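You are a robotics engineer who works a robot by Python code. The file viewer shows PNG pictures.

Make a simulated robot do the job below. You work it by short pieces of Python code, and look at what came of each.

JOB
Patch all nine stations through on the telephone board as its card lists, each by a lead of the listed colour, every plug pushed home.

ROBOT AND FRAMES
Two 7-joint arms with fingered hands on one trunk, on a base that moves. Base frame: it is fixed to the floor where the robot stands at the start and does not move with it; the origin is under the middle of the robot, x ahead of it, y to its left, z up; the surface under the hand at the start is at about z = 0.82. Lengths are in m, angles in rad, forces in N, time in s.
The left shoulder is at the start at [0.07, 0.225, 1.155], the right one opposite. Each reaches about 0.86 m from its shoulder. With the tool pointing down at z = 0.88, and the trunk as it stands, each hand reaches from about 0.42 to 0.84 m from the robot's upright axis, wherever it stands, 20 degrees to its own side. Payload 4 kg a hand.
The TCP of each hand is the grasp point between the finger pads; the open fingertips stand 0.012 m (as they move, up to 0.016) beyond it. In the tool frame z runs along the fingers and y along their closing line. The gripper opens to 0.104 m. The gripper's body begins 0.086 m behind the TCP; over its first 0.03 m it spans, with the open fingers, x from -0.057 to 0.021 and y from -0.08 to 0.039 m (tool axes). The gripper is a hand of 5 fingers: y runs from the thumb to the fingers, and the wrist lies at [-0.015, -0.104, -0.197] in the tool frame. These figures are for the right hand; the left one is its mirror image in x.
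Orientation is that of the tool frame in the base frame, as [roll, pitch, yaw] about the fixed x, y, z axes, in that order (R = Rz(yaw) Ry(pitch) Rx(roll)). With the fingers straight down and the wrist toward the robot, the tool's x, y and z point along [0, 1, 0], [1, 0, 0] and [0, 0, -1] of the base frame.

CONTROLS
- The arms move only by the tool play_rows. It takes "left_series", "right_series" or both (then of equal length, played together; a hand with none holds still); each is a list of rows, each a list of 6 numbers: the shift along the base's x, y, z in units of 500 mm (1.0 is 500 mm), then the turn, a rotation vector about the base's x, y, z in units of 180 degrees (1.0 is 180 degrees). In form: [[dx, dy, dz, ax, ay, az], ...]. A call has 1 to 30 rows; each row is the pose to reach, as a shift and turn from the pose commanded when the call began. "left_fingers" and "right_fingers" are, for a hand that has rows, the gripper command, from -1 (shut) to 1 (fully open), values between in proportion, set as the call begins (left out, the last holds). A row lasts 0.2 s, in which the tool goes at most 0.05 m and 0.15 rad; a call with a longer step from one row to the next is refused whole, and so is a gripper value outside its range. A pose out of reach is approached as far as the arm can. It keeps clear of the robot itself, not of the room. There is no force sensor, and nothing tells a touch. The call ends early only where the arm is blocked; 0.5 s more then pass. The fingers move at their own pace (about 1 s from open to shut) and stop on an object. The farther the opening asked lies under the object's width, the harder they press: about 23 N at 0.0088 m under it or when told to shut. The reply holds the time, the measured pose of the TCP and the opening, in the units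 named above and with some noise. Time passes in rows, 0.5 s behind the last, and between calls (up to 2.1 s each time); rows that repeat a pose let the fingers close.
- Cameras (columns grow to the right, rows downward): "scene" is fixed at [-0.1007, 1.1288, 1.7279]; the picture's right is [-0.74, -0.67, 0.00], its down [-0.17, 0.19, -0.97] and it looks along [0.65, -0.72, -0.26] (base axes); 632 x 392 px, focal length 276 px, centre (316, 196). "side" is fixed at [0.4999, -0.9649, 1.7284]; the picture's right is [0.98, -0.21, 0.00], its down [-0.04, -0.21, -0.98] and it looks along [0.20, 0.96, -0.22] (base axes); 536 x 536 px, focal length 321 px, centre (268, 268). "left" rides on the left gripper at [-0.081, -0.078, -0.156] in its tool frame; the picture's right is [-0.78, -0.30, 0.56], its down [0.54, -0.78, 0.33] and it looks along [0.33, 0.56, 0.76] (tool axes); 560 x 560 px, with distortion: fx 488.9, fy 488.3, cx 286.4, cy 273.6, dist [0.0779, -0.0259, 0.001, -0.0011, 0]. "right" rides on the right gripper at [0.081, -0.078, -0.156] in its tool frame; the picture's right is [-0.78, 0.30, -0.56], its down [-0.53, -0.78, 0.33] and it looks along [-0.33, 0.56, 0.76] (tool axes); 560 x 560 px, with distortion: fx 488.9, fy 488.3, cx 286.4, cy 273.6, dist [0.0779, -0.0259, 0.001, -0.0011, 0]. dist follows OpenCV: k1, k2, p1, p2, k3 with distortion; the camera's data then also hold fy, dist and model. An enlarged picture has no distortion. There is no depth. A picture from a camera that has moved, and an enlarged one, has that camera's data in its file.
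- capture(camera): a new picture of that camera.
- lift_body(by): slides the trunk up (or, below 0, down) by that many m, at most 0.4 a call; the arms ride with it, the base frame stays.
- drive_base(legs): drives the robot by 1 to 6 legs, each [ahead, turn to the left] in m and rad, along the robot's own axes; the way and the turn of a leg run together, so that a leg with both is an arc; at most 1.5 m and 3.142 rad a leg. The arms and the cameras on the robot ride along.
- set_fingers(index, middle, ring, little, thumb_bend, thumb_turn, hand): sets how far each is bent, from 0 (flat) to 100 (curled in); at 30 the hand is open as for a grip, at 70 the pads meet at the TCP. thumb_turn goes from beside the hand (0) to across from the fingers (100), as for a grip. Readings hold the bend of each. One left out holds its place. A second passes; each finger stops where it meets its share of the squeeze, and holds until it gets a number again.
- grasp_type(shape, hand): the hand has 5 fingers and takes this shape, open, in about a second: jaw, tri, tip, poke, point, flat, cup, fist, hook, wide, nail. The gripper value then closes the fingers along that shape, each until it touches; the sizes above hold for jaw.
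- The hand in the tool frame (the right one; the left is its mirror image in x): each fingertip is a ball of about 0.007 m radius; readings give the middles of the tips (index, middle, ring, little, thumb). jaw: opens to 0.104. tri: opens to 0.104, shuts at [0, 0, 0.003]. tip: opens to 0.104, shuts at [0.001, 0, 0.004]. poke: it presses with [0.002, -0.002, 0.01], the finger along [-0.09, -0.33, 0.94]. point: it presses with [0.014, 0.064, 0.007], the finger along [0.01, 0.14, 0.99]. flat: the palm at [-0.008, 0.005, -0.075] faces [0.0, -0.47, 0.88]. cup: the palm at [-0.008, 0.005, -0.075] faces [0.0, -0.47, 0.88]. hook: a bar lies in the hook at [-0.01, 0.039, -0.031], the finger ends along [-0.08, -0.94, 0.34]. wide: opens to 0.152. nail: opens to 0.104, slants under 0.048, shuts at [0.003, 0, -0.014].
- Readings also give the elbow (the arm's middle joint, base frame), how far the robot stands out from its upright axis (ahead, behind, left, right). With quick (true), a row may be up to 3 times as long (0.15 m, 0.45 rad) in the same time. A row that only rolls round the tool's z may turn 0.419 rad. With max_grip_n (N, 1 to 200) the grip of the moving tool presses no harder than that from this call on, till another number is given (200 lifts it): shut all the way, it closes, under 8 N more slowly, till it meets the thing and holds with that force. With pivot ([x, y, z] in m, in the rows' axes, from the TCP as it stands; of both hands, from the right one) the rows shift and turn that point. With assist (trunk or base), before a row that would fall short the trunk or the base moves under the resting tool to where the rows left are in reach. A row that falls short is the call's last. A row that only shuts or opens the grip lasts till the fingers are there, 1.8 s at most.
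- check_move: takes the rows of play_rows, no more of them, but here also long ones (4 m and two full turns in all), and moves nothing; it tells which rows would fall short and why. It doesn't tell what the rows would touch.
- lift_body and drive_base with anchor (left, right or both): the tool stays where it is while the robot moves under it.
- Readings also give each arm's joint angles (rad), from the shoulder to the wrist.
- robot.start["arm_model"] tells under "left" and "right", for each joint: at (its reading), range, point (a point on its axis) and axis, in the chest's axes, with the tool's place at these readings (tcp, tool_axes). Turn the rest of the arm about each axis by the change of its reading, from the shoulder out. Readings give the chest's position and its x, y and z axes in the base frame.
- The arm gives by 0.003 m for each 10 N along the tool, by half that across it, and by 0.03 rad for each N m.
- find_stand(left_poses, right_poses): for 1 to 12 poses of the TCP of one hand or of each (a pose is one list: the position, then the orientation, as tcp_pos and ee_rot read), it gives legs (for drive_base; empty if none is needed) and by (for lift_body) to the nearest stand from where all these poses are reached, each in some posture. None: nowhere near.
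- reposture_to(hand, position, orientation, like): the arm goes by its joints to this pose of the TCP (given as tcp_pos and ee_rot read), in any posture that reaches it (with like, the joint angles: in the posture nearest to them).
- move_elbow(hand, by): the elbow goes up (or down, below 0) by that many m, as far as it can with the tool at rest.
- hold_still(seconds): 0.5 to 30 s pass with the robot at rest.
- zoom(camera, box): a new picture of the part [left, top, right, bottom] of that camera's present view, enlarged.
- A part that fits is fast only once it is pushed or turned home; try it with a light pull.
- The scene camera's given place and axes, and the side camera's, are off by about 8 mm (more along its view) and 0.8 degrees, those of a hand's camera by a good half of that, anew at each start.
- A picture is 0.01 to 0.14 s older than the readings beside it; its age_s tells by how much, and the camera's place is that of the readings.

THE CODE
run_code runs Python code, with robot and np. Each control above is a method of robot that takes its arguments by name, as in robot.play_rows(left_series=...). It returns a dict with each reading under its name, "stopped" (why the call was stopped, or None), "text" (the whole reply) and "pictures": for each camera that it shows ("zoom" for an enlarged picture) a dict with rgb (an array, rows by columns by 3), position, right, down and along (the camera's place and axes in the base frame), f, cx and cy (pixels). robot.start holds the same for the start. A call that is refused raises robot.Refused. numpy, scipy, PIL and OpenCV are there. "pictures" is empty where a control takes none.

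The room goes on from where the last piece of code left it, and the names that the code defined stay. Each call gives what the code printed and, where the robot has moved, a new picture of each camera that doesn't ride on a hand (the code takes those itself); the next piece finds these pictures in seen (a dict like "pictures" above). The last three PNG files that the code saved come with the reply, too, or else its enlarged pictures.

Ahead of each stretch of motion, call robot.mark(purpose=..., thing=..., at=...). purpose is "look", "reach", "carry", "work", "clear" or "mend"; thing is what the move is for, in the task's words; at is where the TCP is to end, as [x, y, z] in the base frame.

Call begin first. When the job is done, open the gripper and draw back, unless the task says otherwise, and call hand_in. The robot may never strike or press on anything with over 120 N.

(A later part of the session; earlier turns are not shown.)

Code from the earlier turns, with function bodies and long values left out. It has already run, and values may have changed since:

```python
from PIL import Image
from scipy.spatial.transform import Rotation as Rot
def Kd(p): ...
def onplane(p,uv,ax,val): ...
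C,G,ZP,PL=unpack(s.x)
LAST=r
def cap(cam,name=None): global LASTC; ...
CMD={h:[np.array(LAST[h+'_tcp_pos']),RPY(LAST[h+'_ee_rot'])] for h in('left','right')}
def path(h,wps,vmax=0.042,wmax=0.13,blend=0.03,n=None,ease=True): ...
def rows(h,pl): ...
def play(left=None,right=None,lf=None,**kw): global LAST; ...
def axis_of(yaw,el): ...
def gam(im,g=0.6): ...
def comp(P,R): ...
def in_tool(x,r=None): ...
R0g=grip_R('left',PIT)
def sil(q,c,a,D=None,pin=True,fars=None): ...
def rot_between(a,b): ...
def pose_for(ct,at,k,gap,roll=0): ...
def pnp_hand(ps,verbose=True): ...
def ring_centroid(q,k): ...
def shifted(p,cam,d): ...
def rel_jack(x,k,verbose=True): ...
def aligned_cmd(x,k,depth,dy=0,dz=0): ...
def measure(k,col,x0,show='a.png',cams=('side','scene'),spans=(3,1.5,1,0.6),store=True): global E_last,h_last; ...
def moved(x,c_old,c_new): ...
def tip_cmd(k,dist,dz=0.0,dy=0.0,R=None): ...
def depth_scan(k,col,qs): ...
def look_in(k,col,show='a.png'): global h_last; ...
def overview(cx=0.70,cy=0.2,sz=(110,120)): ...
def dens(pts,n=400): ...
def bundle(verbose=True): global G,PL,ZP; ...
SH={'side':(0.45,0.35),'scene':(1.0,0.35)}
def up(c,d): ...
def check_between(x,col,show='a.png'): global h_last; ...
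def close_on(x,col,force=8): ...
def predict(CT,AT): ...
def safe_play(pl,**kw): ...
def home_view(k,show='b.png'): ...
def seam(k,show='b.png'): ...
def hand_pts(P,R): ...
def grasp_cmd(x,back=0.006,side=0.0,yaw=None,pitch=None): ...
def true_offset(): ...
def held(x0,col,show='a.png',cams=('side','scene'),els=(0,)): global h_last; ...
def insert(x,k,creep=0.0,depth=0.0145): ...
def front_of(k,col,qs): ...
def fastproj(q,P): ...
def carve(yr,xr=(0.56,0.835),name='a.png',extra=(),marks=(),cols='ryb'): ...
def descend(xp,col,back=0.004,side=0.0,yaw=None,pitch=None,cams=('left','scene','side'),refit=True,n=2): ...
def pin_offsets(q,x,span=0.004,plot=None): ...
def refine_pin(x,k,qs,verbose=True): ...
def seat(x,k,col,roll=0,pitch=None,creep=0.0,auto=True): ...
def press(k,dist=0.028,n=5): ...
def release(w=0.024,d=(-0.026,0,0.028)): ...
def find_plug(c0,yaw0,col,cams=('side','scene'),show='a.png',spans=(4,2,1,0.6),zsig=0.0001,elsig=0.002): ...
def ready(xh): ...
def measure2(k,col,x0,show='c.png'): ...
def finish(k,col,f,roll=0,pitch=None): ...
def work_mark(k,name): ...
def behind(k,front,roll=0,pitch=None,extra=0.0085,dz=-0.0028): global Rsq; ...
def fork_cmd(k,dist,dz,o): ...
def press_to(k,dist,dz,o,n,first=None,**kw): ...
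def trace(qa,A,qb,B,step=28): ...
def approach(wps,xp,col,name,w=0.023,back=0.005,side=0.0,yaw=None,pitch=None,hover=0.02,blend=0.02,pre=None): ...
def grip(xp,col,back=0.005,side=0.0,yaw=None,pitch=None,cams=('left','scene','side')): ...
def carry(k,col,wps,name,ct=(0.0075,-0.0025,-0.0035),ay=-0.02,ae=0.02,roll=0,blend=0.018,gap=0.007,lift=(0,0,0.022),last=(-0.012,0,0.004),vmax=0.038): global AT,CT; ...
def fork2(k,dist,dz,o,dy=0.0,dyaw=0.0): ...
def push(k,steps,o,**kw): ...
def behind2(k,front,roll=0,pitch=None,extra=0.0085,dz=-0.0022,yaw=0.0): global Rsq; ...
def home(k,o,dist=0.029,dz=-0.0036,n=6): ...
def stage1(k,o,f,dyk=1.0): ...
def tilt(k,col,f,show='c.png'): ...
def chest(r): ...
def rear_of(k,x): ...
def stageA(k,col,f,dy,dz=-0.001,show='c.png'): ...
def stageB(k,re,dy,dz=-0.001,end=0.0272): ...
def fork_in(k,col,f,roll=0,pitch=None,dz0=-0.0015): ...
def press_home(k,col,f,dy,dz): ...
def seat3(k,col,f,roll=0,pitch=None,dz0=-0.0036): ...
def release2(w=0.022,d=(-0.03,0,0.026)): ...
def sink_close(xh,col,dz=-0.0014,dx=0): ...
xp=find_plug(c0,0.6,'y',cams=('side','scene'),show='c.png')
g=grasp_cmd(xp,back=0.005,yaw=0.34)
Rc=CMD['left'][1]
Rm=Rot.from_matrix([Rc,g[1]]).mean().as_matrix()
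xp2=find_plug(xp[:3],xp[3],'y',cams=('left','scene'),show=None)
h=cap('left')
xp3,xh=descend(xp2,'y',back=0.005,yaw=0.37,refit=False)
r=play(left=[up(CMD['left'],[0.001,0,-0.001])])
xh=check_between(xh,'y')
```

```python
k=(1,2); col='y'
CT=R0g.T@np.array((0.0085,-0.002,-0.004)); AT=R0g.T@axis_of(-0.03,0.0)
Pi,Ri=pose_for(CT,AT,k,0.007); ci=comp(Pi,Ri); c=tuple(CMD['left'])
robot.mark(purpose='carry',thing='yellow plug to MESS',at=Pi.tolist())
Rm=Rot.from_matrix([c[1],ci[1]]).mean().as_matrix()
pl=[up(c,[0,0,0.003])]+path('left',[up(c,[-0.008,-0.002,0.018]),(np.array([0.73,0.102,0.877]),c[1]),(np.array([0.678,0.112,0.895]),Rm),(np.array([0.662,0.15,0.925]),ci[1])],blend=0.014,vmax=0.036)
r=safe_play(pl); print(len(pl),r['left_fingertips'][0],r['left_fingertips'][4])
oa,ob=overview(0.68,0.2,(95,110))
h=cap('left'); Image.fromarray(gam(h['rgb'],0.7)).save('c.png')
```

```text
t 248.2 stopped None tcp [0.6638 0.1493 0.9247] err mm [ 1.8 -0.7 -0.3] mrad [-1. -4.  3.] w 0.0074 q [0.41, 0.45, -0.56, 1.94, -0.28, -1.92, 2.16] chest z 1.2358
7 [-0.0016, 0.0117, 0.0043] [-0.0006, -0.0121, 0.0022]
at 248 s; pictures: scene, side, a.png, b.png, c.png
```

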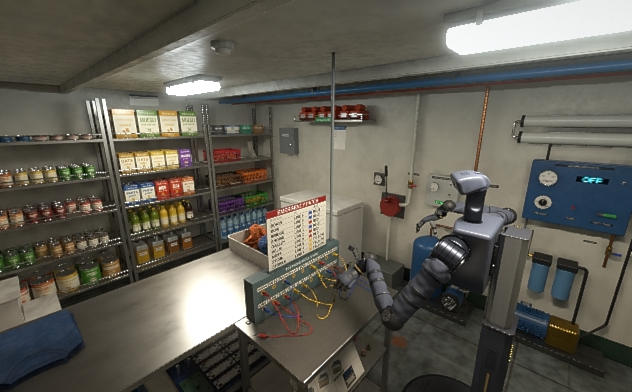

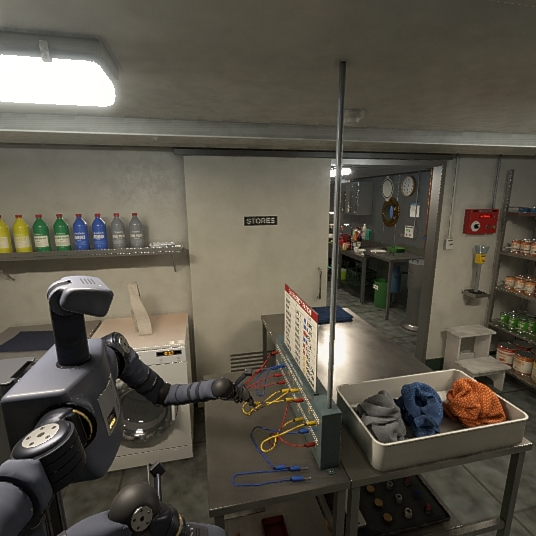

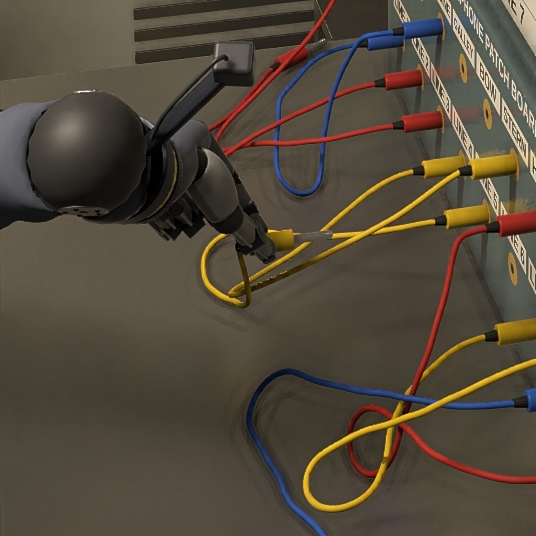

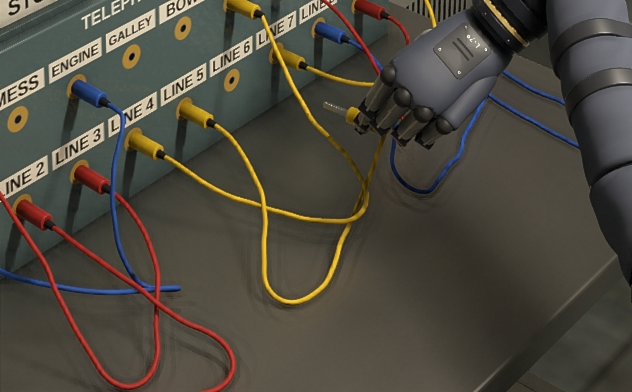

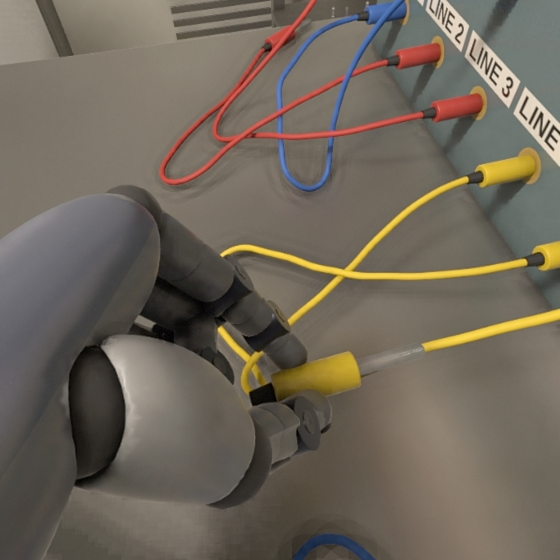

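```python
oa,ob=overview(0.655,0.19,(40,45))
qa=shifted(oa,'side',SH['side']); qb=shifted(ob,'scene',SH['scene'])
```

```text
at 248 s; pictures: a.png, b.png
```

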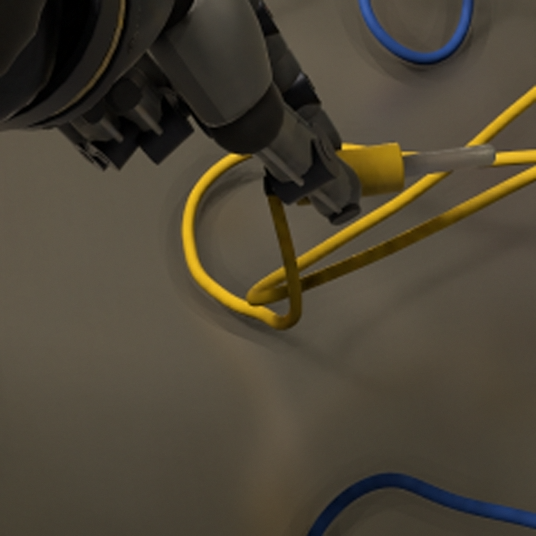

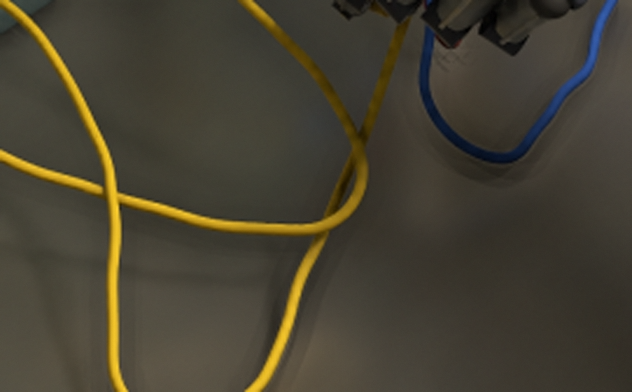

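```python
w_=[(np.array(p),ci[1]) for p in ([0.642,0.185,0.945],[0.645,0.26,0.96],[0.70,0.365,0.985],[0.745,0.401,0.978])]+[up(ci,[-0.012,0,0.001]),ci]
r=safe_play(path('left',w_,blend=0.02,vmax=0.038)); print(r['left_fingertips'][0],r['left_fingertips'][4])
x=measure2(k,col,predict(CT,AT))
oa,ob=overview(0.70,0.33,(100,130))
```

```text
t 250.7 stopped None tcp [0.7841 0.4011 0.9726] err mm [-1.  -0.4  2.7] mrad [-3. -4.  3.] w 0.0066 q [0.7, 0.68, -0.28, 1.29, 0.03, -1.37, 1.82] chest z 1.236
[-0.0016, 0.0117, 0.0043] [-0.0011, -0.0105, 0.0033]
pnp [(1, 2), (1, 2)] [ 1.8 -0.1 -0.4 -0.  -1.   0.1] res px 0.1
plug [0.7941 0.4011 0.9676] yaw 0.053 el -0.049 sd mm [0.04 0.04 0.07] [0.001 0.002] n [66, 63, 25] inl 125 
tip rel jack mm (in,left,up) [-5.42  2.49 -1.08] yaw 0.043 el -0.049
pin refine mm [-0.06 -0.09] [0.001 0.002] res [-0.06  0.02 -0.13  0.09  0.07 -0.02]
tip rel jack mm (in,left,up) [-5.41  2.46 -1.13] yaw 0.044 el -0.046
pin refine mm [-0.06 -0.09] [0.001 0.002] res [-0.06  0.02 -0.13  0.09  0.07 -0.02]
tip rel jack mm (in,left,up) [-5.42  2.46 -1.14] yaw 0.044 el -0.047
in hand (fwd,left,up mm from TCP) [10.   -0.51 -5.17] axis [ 0.999  0.012 -0.049] tipmid [ 3.3  0.6 -2.3]
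at 251 s; pictures: scene, side, c.png, a.png, b.png
```

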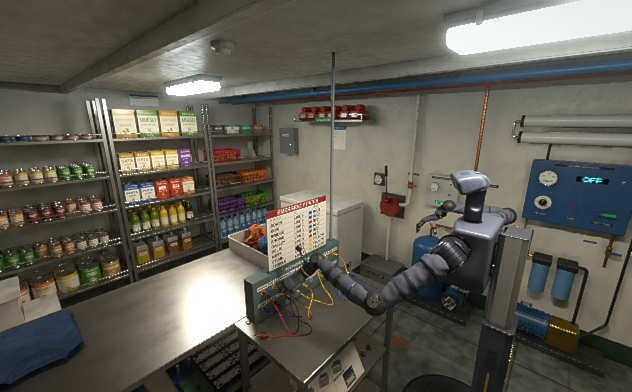

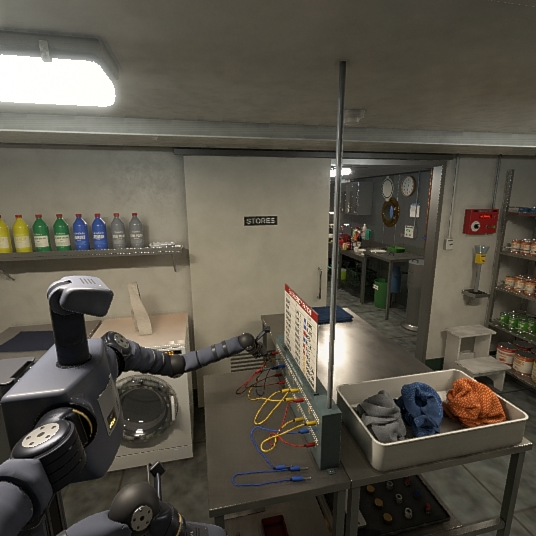

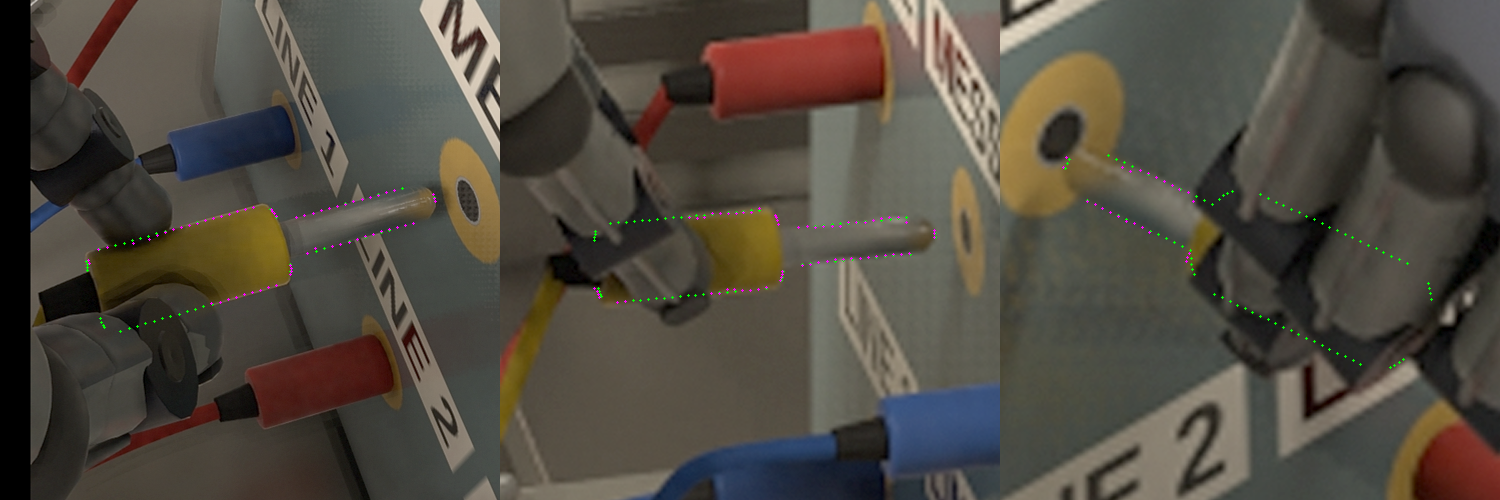

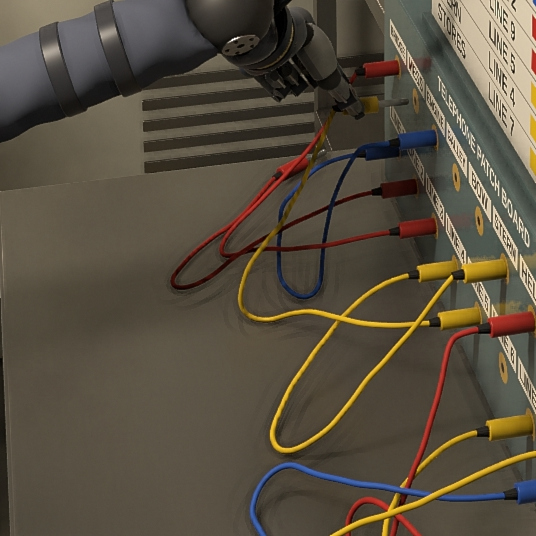

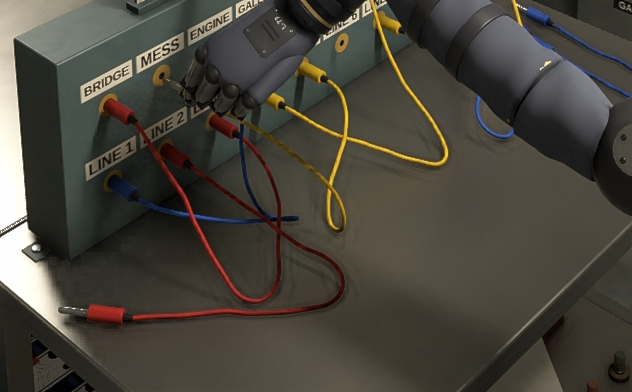

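```python
work_mark(k,'yellow plug into MESS')
insert(x,k)
qs=look_in(k,col); f=front_of(k,col,qs); print(f)
```

```text
t 252.4 stopped None tcp [0.803  0.404  0.9692] err mm [-1.8  2.2  0.7] mrad [-0. -1. -1.] w 0.0081 q [0.72, 0.67, -0.31, 1.22, 0.05, -1.26, 1.82] chest z 1.2342
left [(np.float64(51.7), np.float64(20.2))]; side [(np.float64(64.7), np.float64(61.5)), (np.float64(34.5), np.float64(21.5))]; scene [(np.float64(10.5), np.float64(7.5)), (np.float64(2.0), np.float64(-0.0))]; 
0.019999999999999962
at 252 s; pictures: scene, side, a.png
```

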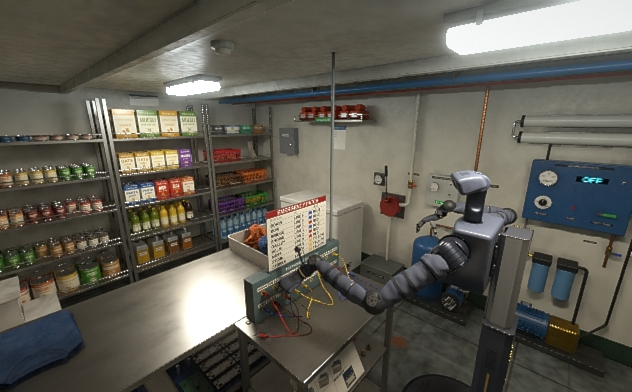

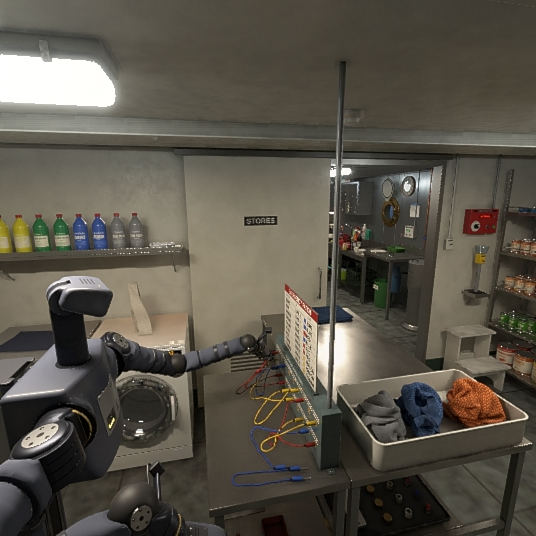

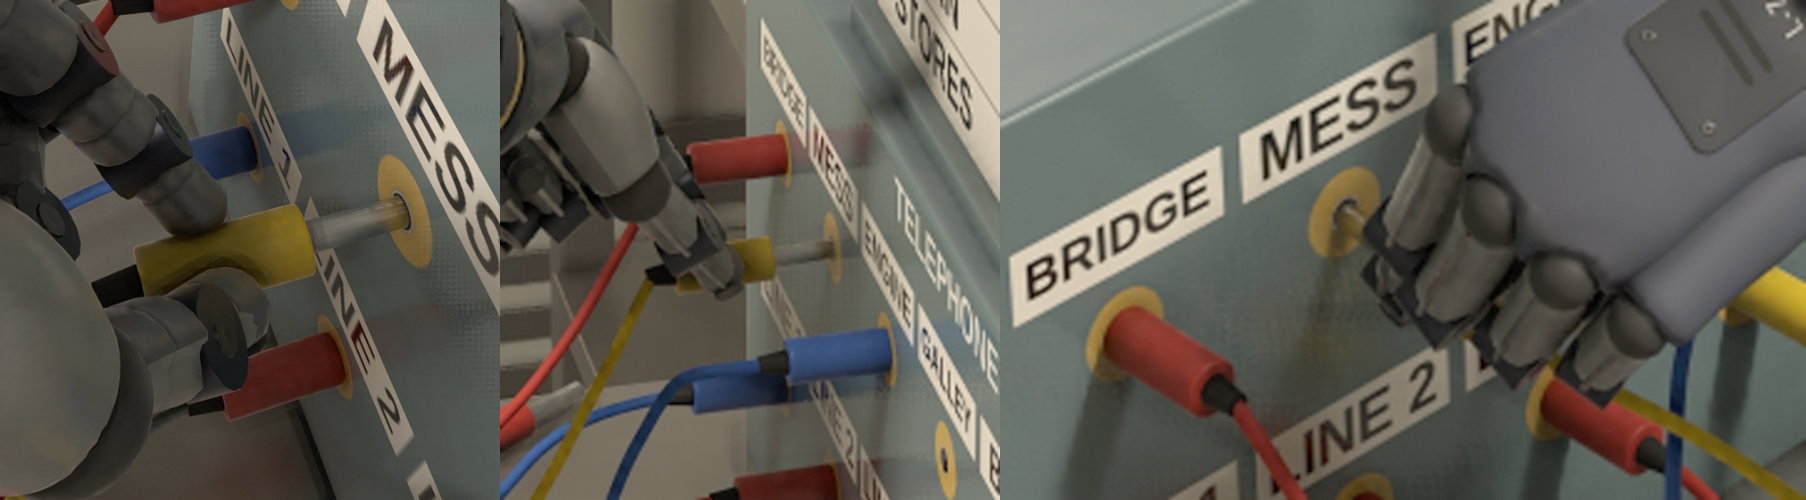

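```python
re,mid,ok=seat3(k,col,f-0.0003,dz0=-0.0042)
oa,ob=overview(0.72,0.45,(80,110))
```

```text
t 254.3 stopped None tcp [0.7845 0.4031 0.9642] err mm [ 0.5  2.5 -0.1] mrad [-1. -2.  1.] w 0.0166 q [0.68, 0.69, -0.3, 1.29, 0.06, -1.33, 1.81] chest z 1.2349
pnp [(0, 1), (1, 2), (1, 2), (1, 1), (1, 1)] [ 0.6 -0.5  0.3 -0.2  0.6 -1.2] res px 0.1
offset [-0.1  1.6  0.6] OFFP [-1.2  0.7  0.5] true tip mid [-59.8   1.   -3.8]
pnp [(0, 1), (1, 2), (1, 1)] [ 0.2 -0.5  0.3 -0.2  0.5 -1.1] res px 0.2
plug [0.8093 0.4011 0.9653] yaw 0.008 el 0.018 sd mm [0.05 0.03 0.06] [0.001 0.003] n [82, 84, 40] inl 124 
tip rel jack mm (in,left,up) [ 9.84  0.2  -0.32] yaw -0.002 el 0.018
rear [-52.15   0.34  -1.41]; front [-20.16   0.27  -0.85]; mouth [ 0.04  0.23 -0.5 ]; 
fork rel plug rear mm [-7.6  0.7 -2.4]
dy,dz -2.3 -3.1
t 256.0 stopped None tcp [0.7947 0.4033 0.9651] err mm [-5.1  5.  -0.3] mrad [-3.  7.  8.] w 0.0002 q [0.73, 0.67, -0.31, 1.22, 0.05, -1.32, 1.8] chest z 1.234
defl [-3.9  4.3 -0.8] tips [[-46.6, 7.2, -3.5], [-49.9, -5.6, -4.3]]
pnp [(1, 2)] [ 1.5 -0.8 -0.3 -0.3 -0.8  0.2] res px 0.0
plug [0.8179 0.4008 0.9677] yaw 0.005 el -0.021 sd mm [0.05 0.03 0.05] [0.002 0.003] n [80, 81, 43] inl 118 
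tip rel jack mm (in,left,up) [18.45 -0.29  0.31] yaw -0.005 el -0.021
rear [-43.53   0.03   1.58]; front [-11.54  -0.15   0.93]; mouth [-0.05 -0.21  0.69]; 
fork over plug mm -5.5 ok True
t 257.0 stopped None tcp [0.8067 0.4032 0.9638] err mm [-10.1   5.5  -0.7] mrad [-2. 11. 11.] w 0.0002 q [0.78, 0.63, -0.33, 1.13, 0.02, -1.29, 1.79] chest z 1.2341
defl [-8.9  4.8 -1.2] tips [[-34.6, 7.1, -4.8], [-39.3, -4.9, -6.1]]
px/mm 16.0
at 257 s; pictures: scene, side, c.png, a.png, b.png
```

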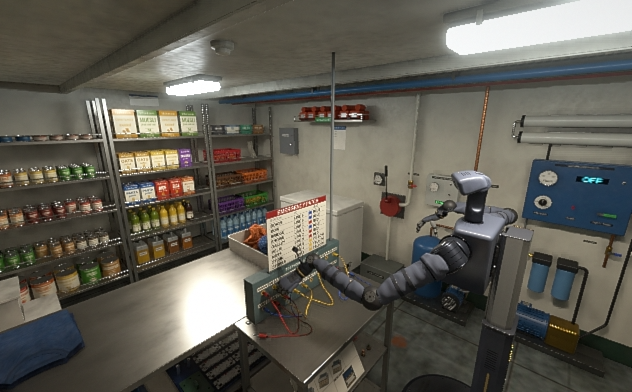

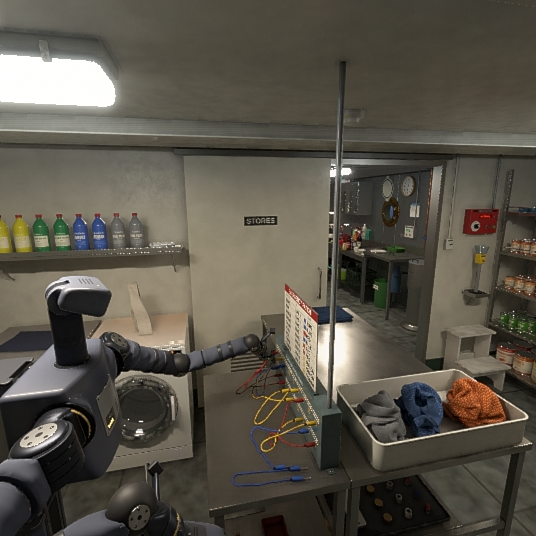

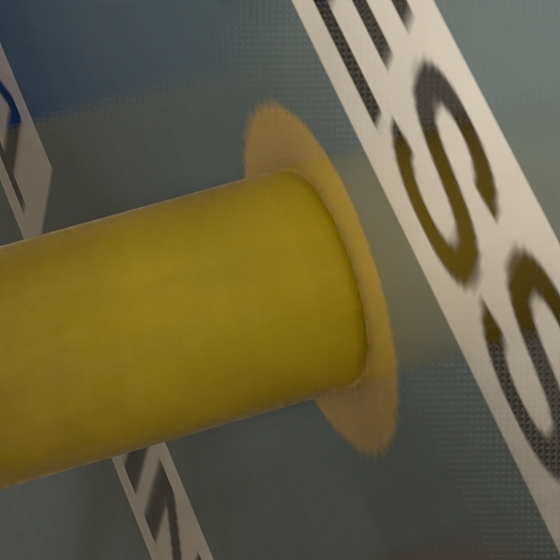

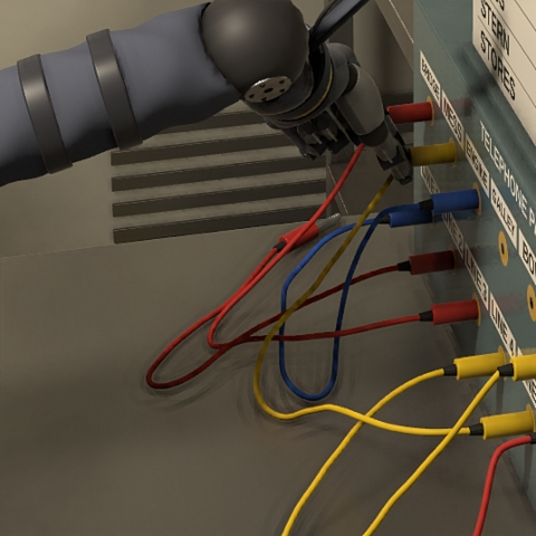

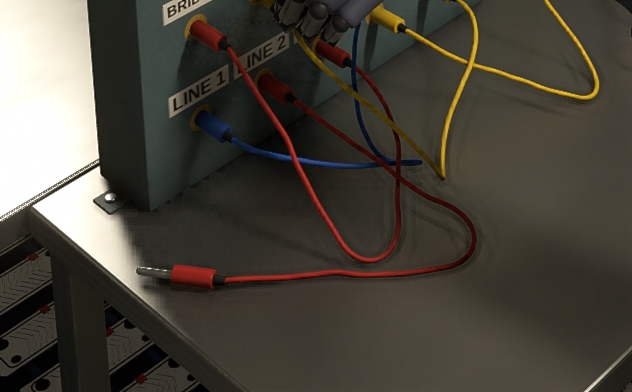

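```python
qa=shifted(oa,'side',SH['side']); qb=shifted(ob,'scene',SH['scene'])
c0=onplane(qb,(194,276),2,ZP); print(c0,onplane(qa,(299,236),2,ZP))
xp=find_plug(c0,0.5,'r',cams=('side','scene'),show='c.png')
print('edge',[np.round(onplane(qb,u,2,0.821),3) for u in [(32,208),(100,268),(170,330),(230,385)]])
g=grasp_cmd(xp,yaw=xp[3]+0.02)
pl=path('left',[up(CMD['left'],[-0.04,0,0.03]),up(g,[-0.02,-0.03,0.13]),up(g,[0,0,0.02]),g])
print(robot.check_move(left_series=rows('left',pl))['text'].split('\n')[0])
```

```text
[0.7571 0.544  0.8291] [0.7567 0.5454 0.8291]
plug [0.757  0.5445 0.8291] yaw 0.592 el -0.010 sd mm [0.05 0.04 0.03] [0.002 0.002] n [73, 75] inl 112 
edge [array([0.923, 0.582, 0.821]), array([0.825, 0.583, 0.821]), array([0.734, 0.583, 0.821]), array([0.662, 0.585, 0.821])]
left hand would fall short: row 10, 11 (row 10: the arm is stretched; short by 0.013 m and 0.0 rad; the last pose is in reach with the trunk moved by -0.05 m; with assist the robot looks for a place from which the rows are in reach)
at 257 s; pictures: scene, side, c.png
```

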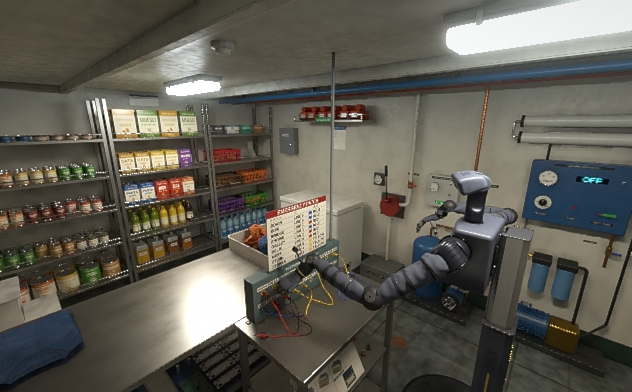

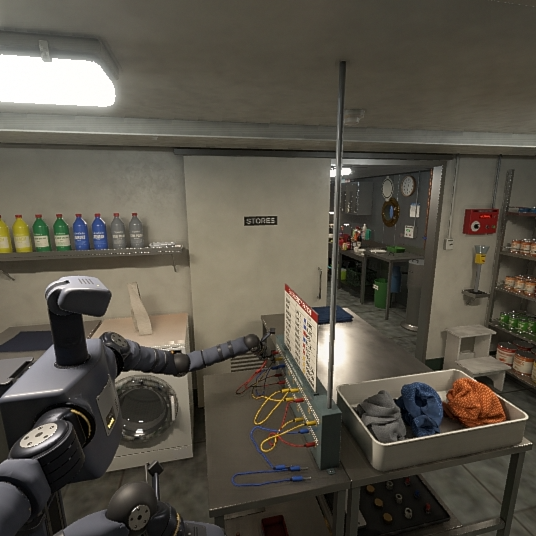

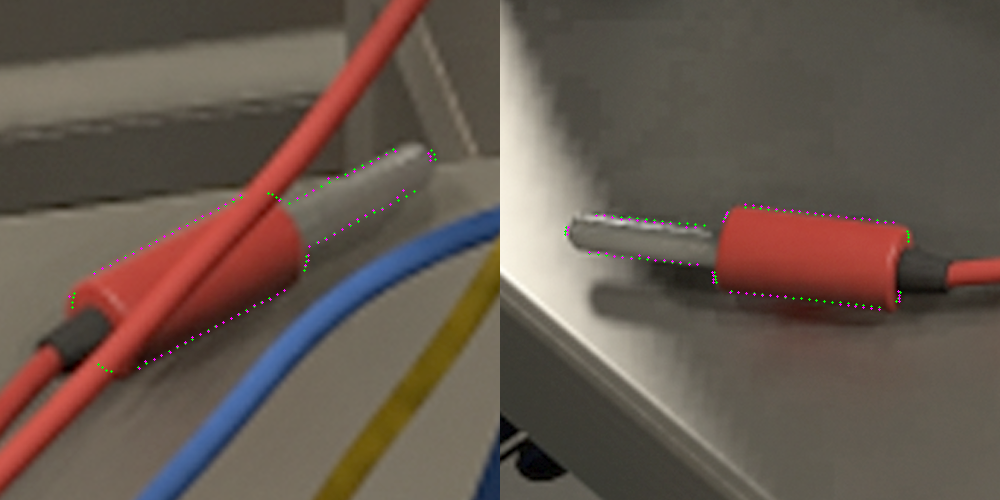

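```python
for yaw,back in ((0.5,0.006),(0.45,0.006),(0.42,0.006),(0.38,0.006)):
    g=grasp_cmd(xp,yaw=yaw,back=back)
    pl=path('left',[up(CMD['left'],[-0.04,0,0.03]),up(g,[-0.02,-0.03,0.13]),up(g,[0,0,0.02]),g,up(g,[0.004,0.003,-0.003])])
    print(yaw,robot.check_move(left_series=rows('left',pl))['text'].split('\n')[0])
```

```text
0.5 left hand would fall short: row 10 (row 10: the arm is stretched; short by 0.013 m and 0.0 rad; the last pose is in reach with the trunk moved by -0.05 m; with assist the robot looks for a place from which the rows are in reach)
0.45 left hand would fall short: row 9 (row 9: joint 4 at its end (1 is at the shoulder); short by 0.006 m and 0.0 rad; the last pose is in reach with the trunk moved by -0.05 m; with assist the robot looks for a place from which the rows are in reach)
0.42 every row is in reach
0.38 every row is in reach
at 257 s; pictures: scene, side
```

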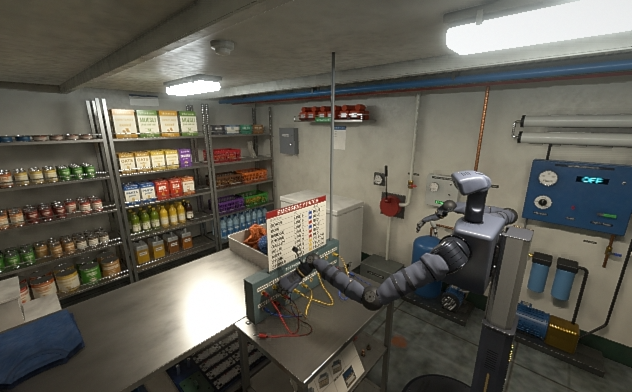

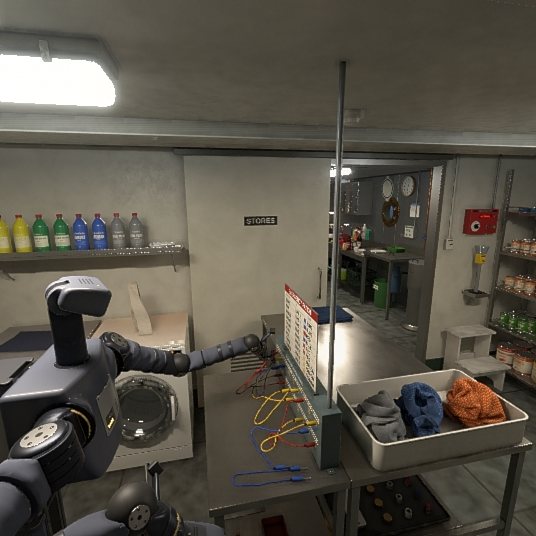

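```python
P39=np.radians(39)
release2(0.026,d=(-0.036,0.004,0.026))
g=grasp_cmd(xp,yaw=0.43,back=0.005,pitch=P39); Rc=CMD['left'][1]; Rm=Rot.from_matrix([Rc,g[1]]).mean().as_matrix()
r=approach([(np.array([0.738,0.47,0.985]),Rm),[0.735,0.535,0.92]],xp,'r','red plug for GALLEY',w=0.026,yaw=0.43,pitch=P39)
oa,ob=overview(0.72,0.50,(80,110))
xp2=find_plug(xp[:3],xp[3],'r',cams=('left','scene'),show='c.png')
```

```text
t 258.3 stopped None tcp [0.7798 0.4037 0.9909] err mm [-1.   2.   0.4] mrad [-2. -2.  0.] w 0.0284 q [0.7, 0.72, -0.28, 1.34, 0.09, -1.39, 1.78] chest z 1.2352
t 260.4 stopped None tcp [0.7514 0.5423 0.8499] err mm [ 0.1  1.6 -0.5] mrad [ 3. -2. -4.] w 0.0276 q [0.81, 0.6, -0.28, 0.57, -0.24, -0.97, 2.21] chest z 1.2357
plug [0.7564 0.545  0.8292] yaw 0.582 el -0.003 sd mm [0.04 0.03 0.04] [0.001 0.002] n [83, 46] inl 105
at 260 s; pictures: scene, side, a.png, b.png, c.png
```

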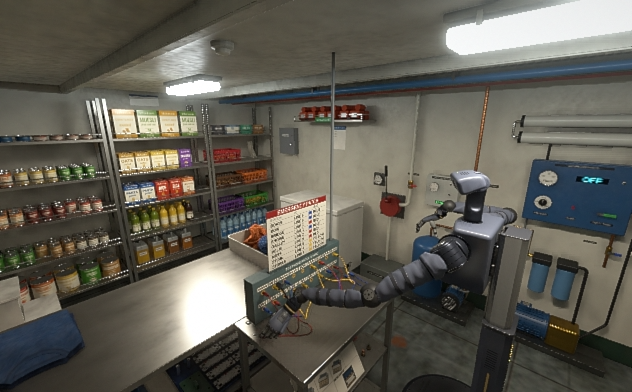

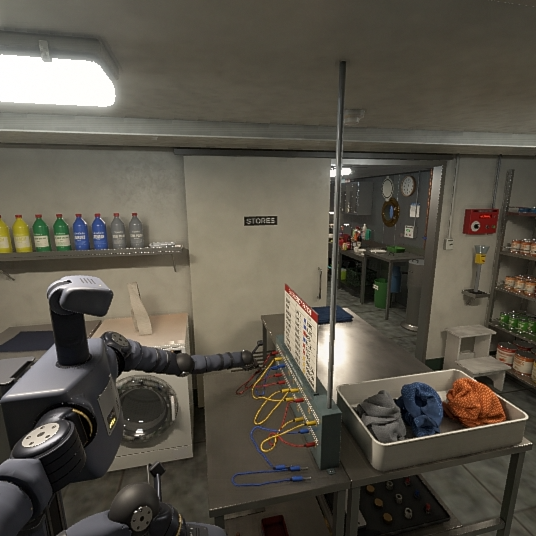

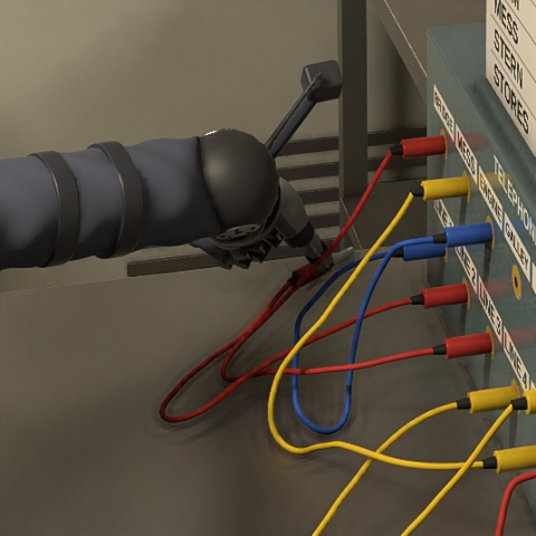

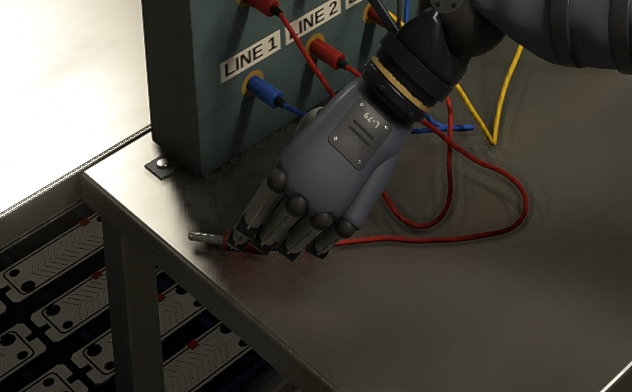

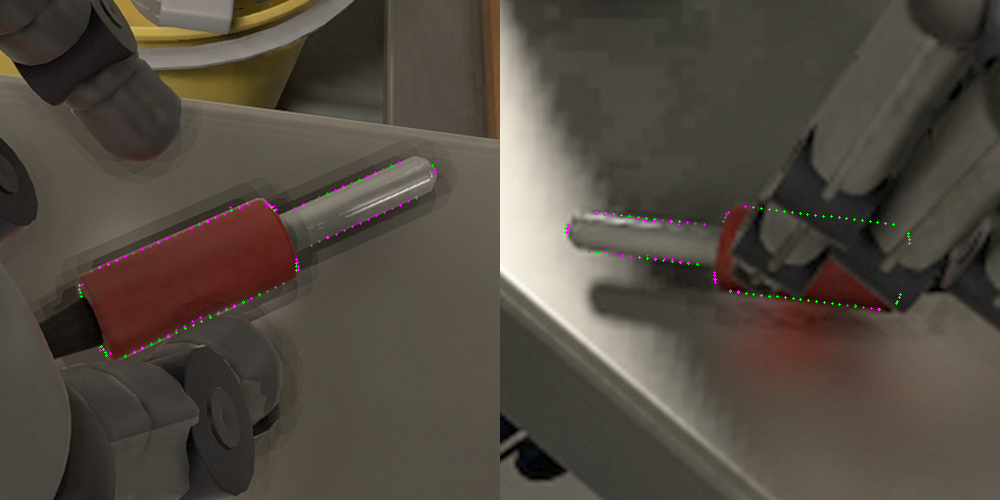

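```python
xp3,xh=descend(xp2,'r',back=0.005,yaw=0.45,pitch=P39,refit=False)
dzz=-float(np.clip(LAST['left_tcp_pos'][2]-0.8312,0,0.002))
c_,a_=in_tool(xh); cc=R0g@c_
if abs(cc[1])<0.005 and LAST['left_tcp_pos'][2]<0.834:
    c=up(CMD['left'],[0,0,dzz]); r=play(left=[c]*4,lf=-1,max_grip_n=8); print(r['left_fingertips'][0],r['left_fingertips'][4]); xh=check_between(xh,'r')
```

```text
pnp [] [0. 0. 0. 0. 0. 0.] res px None
offset [ 0.1  1.6 -0.5]
t 261.2 stopped None tcp [0.7495 0.5413 0.8318] err mm [-0.3  0.9  0.4] mrad [-1. -2.  0.] w 0.0276 q [0.87, 0.56, -0.3, 0.42, -0.29, -0.9, 2.28] chest z 1.2357
[[0.7429 0.5603 0.8288]
 [0.7613 0.5232 0.8313]]
in hand (fwd,left,up mm from TCP) [ 8.7   0.56 -5.34] axis [ 0.989  0.132 -0.07 ] tipmid [ 2.4 -0.7 -1.9]
t 262.9 stopped None tcp [0.7511 0.5422 0.8318] err mm [1.3 1.8 1. ] mrad [ 2. -1.  3.] w 0.0097 q [0.87, 0.56, -0.31, 0.42, -0.29, -0.9, 2.28] chest z 1.2357
[-0.0008, 0.0117, 0.0036] [-0.0019, -0.012, 0.0035]
in hand (fwd,left,up mm from TCP) [ 5.66  0.04 -3.95] axis [ 0.985  0.157 -0.073] tipmid [ 3.1 -0.1 -2.1]
at 263 s; pictures: scene, side, a.png
```

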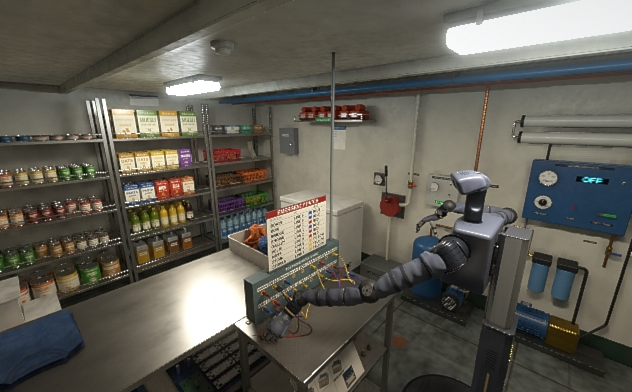

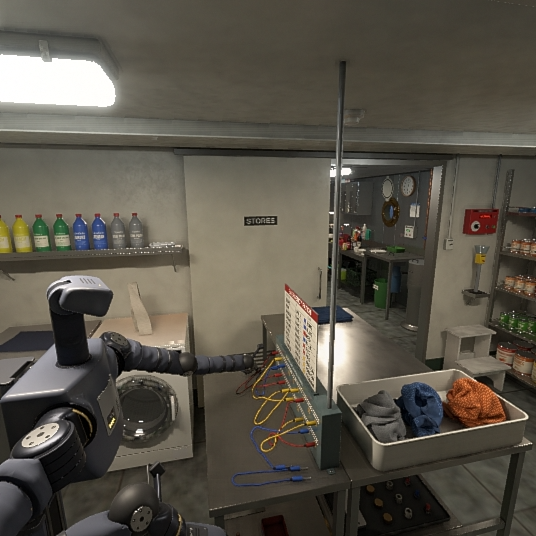

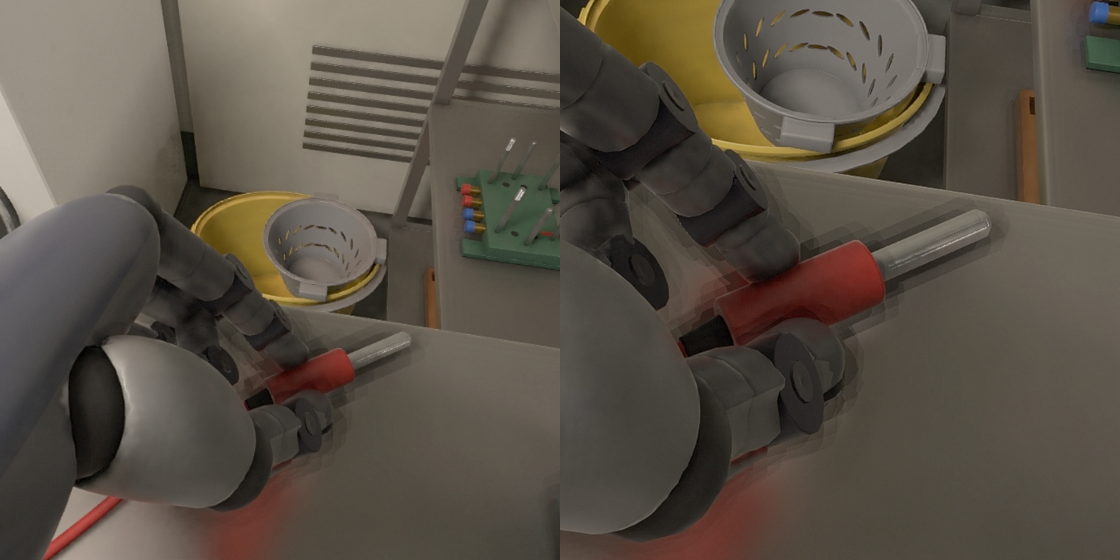

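```python
k=(1,4); col='r'
x=carry(k,col,[[0.715,0.52,0.93],[0.698,0.46,0.985],[0.70,0.33,0.992],[0.742,0.272,0.98]],'red plug to GALLEY',ct=(0.0057,-0.0005,-0.004),ay=0.06,ae=-0.06,lift=(-0.004,-0.003,0.022),last=(-0.012,0,0.001),gap=0.009)
oa,ob=overview(0.70,0.33,(100,130))
```

```text
t 266.6 stopped None tcp [0.7848 0.2697 0.9693] err mm [-2.3  1.  -0.3] mrad [ 1. -0. -5.] w 0.0079 q [0.65, 0.59, -0.44, 1.54, -0.04, -1.5, 1.98] chest z 1.2353
16 [-0.0008, 0.0117, 0.0036] [-0.0019, -0.012, 0.0035]
pnp [(0, 4), (1, 4), (0, 1), (1, 3), (0, 1), (0, 1), (1, 3), (0, 4), (1, 5)] [-0.4 -0.5  1.3  0.5  1.9  0.8] res px 0.6
plug [0.7932 0.2691 0.9648] yaw 0.064 el 0.073 sd mm [0.03 0.05 0.07] [0.002 0.003] n [67, 47, 27] inl 111 
tip rel jack mm (in,left,up) [-7.8   2.98  1.7 ] yaw 0.054 el 0.073
pin refine mm [-0.19 -0.06] [-0.004  0.   ] res [ 0.18 -0.49  0.04  0.01  0.26 -0.06]
tip rel jack mm (in,left,up) [-7.79  2.74  1.64] yaw 0.051 el 0.073
pin refine mm [-0.19 -0.06] [-0.003  0.   ] res [ 0.19 -0.48  0.04  0.01  0.23 -0.05]
tip rel jack mm (in,left,up) [-7.79  2.74  1.63] yaw 0.051 el 0.072
in hand (fwd,left,up mm from TCP) [ 8.11 -0.25 -5.04] axis [0.993 0.116 0.014] tipmid [ 3.1 -0.1 -2.1]
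at 267 s; pictures: scene, side, c.png, a.png, b.png
```

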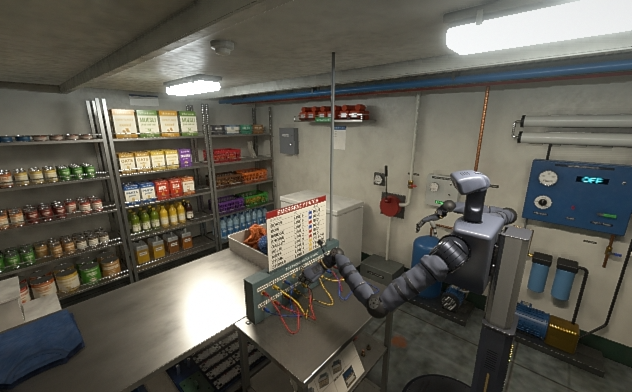

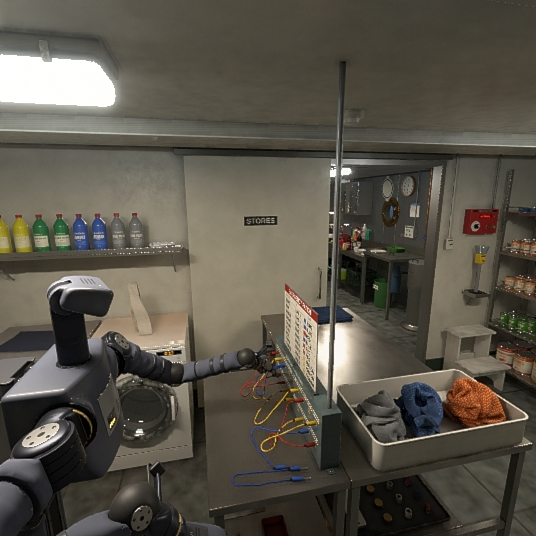

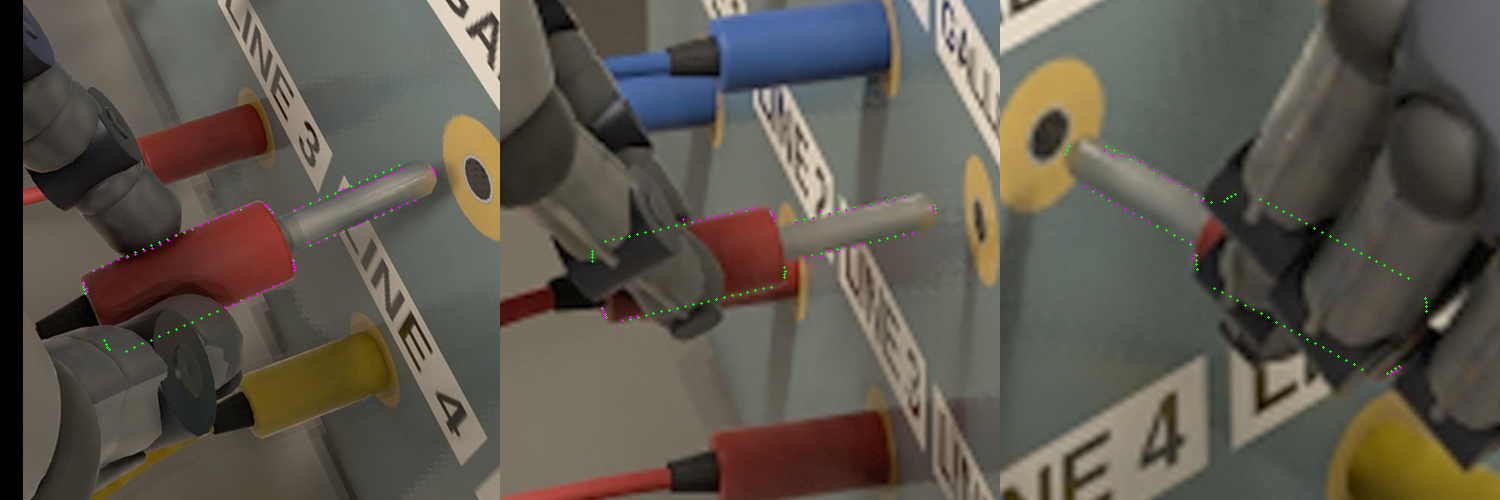

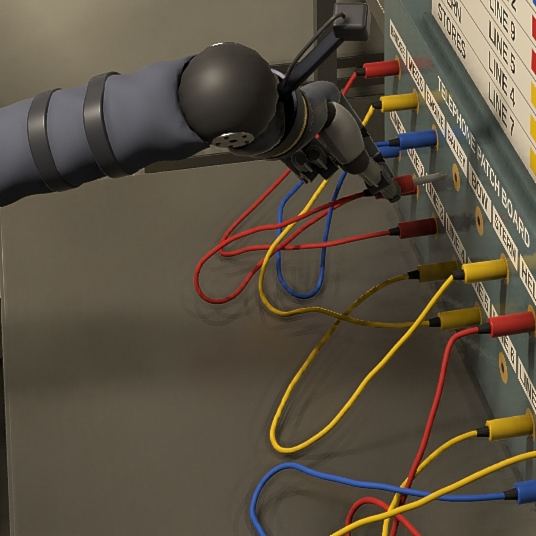

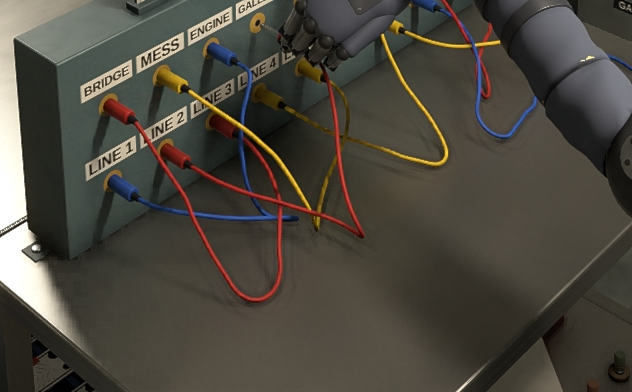

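```python
work_mark(k,'red plug into GALLEY')
old=tuple(CMD['left']); a=aligned_cmd(x,k,-0.0035); safe_play(path('left',[a],n=1))
x=measure2(k,col,moved(x,old,tuple(CMD['left'])))
```

```text
t 267.2 stopped None tcp [0.7906 0.2695 0.9706] err mm [-1.   0.8 -1.2] mrad [-0. -0. -1.] w 0.0076 q [0.7, 0.59, -0.44, 1.49, 0.02, -1.52, 1.88] chest z 1.2353
pnp [(1, 4), (1, 2), (1, 3), (1, 5), (1, 2), (1, 3), (1, 5)] [ 1.8 -1.1  1.2 -0.1  0.4  0.6] res px 0.4
plug [0.7985 0.2696 0.9661] yaw 0.011 el 0.030 sd mm [0.03 0.03 0.06] [0.001 0.002] n [64, 52, 24] inl 107 
tip rel jack mm (in,left,up) [-2.3   1.02  1.03] yaw 0.001 el 0.030
pin refine mm [-0.03 -0.13] [-0.001  0.001] res [-0.08 -0.12  0.03  0.13  0.22  0.03]
tip rel jack mm (in,left,up) [-2.3   0.98  0.91] yaw 0.000 el 0.031
pin refine mm [-0.01 -0.13] [-0.     0.001] res [-0.09 -0.09  0.02  0.11  0.21  0.02]
tip rel jack mm (in,left,up) [-2.3   1.    0.91] yaw 0.000 el 0.031
in hand (fwd,left,up mm from TCP) [ 7.89  0.94 -4.57] axis [0.993 0.112 0.046] tipmid [ 3.1 -0.1 -2.1]
at 267 s; pictures: scene, side, c.png
```

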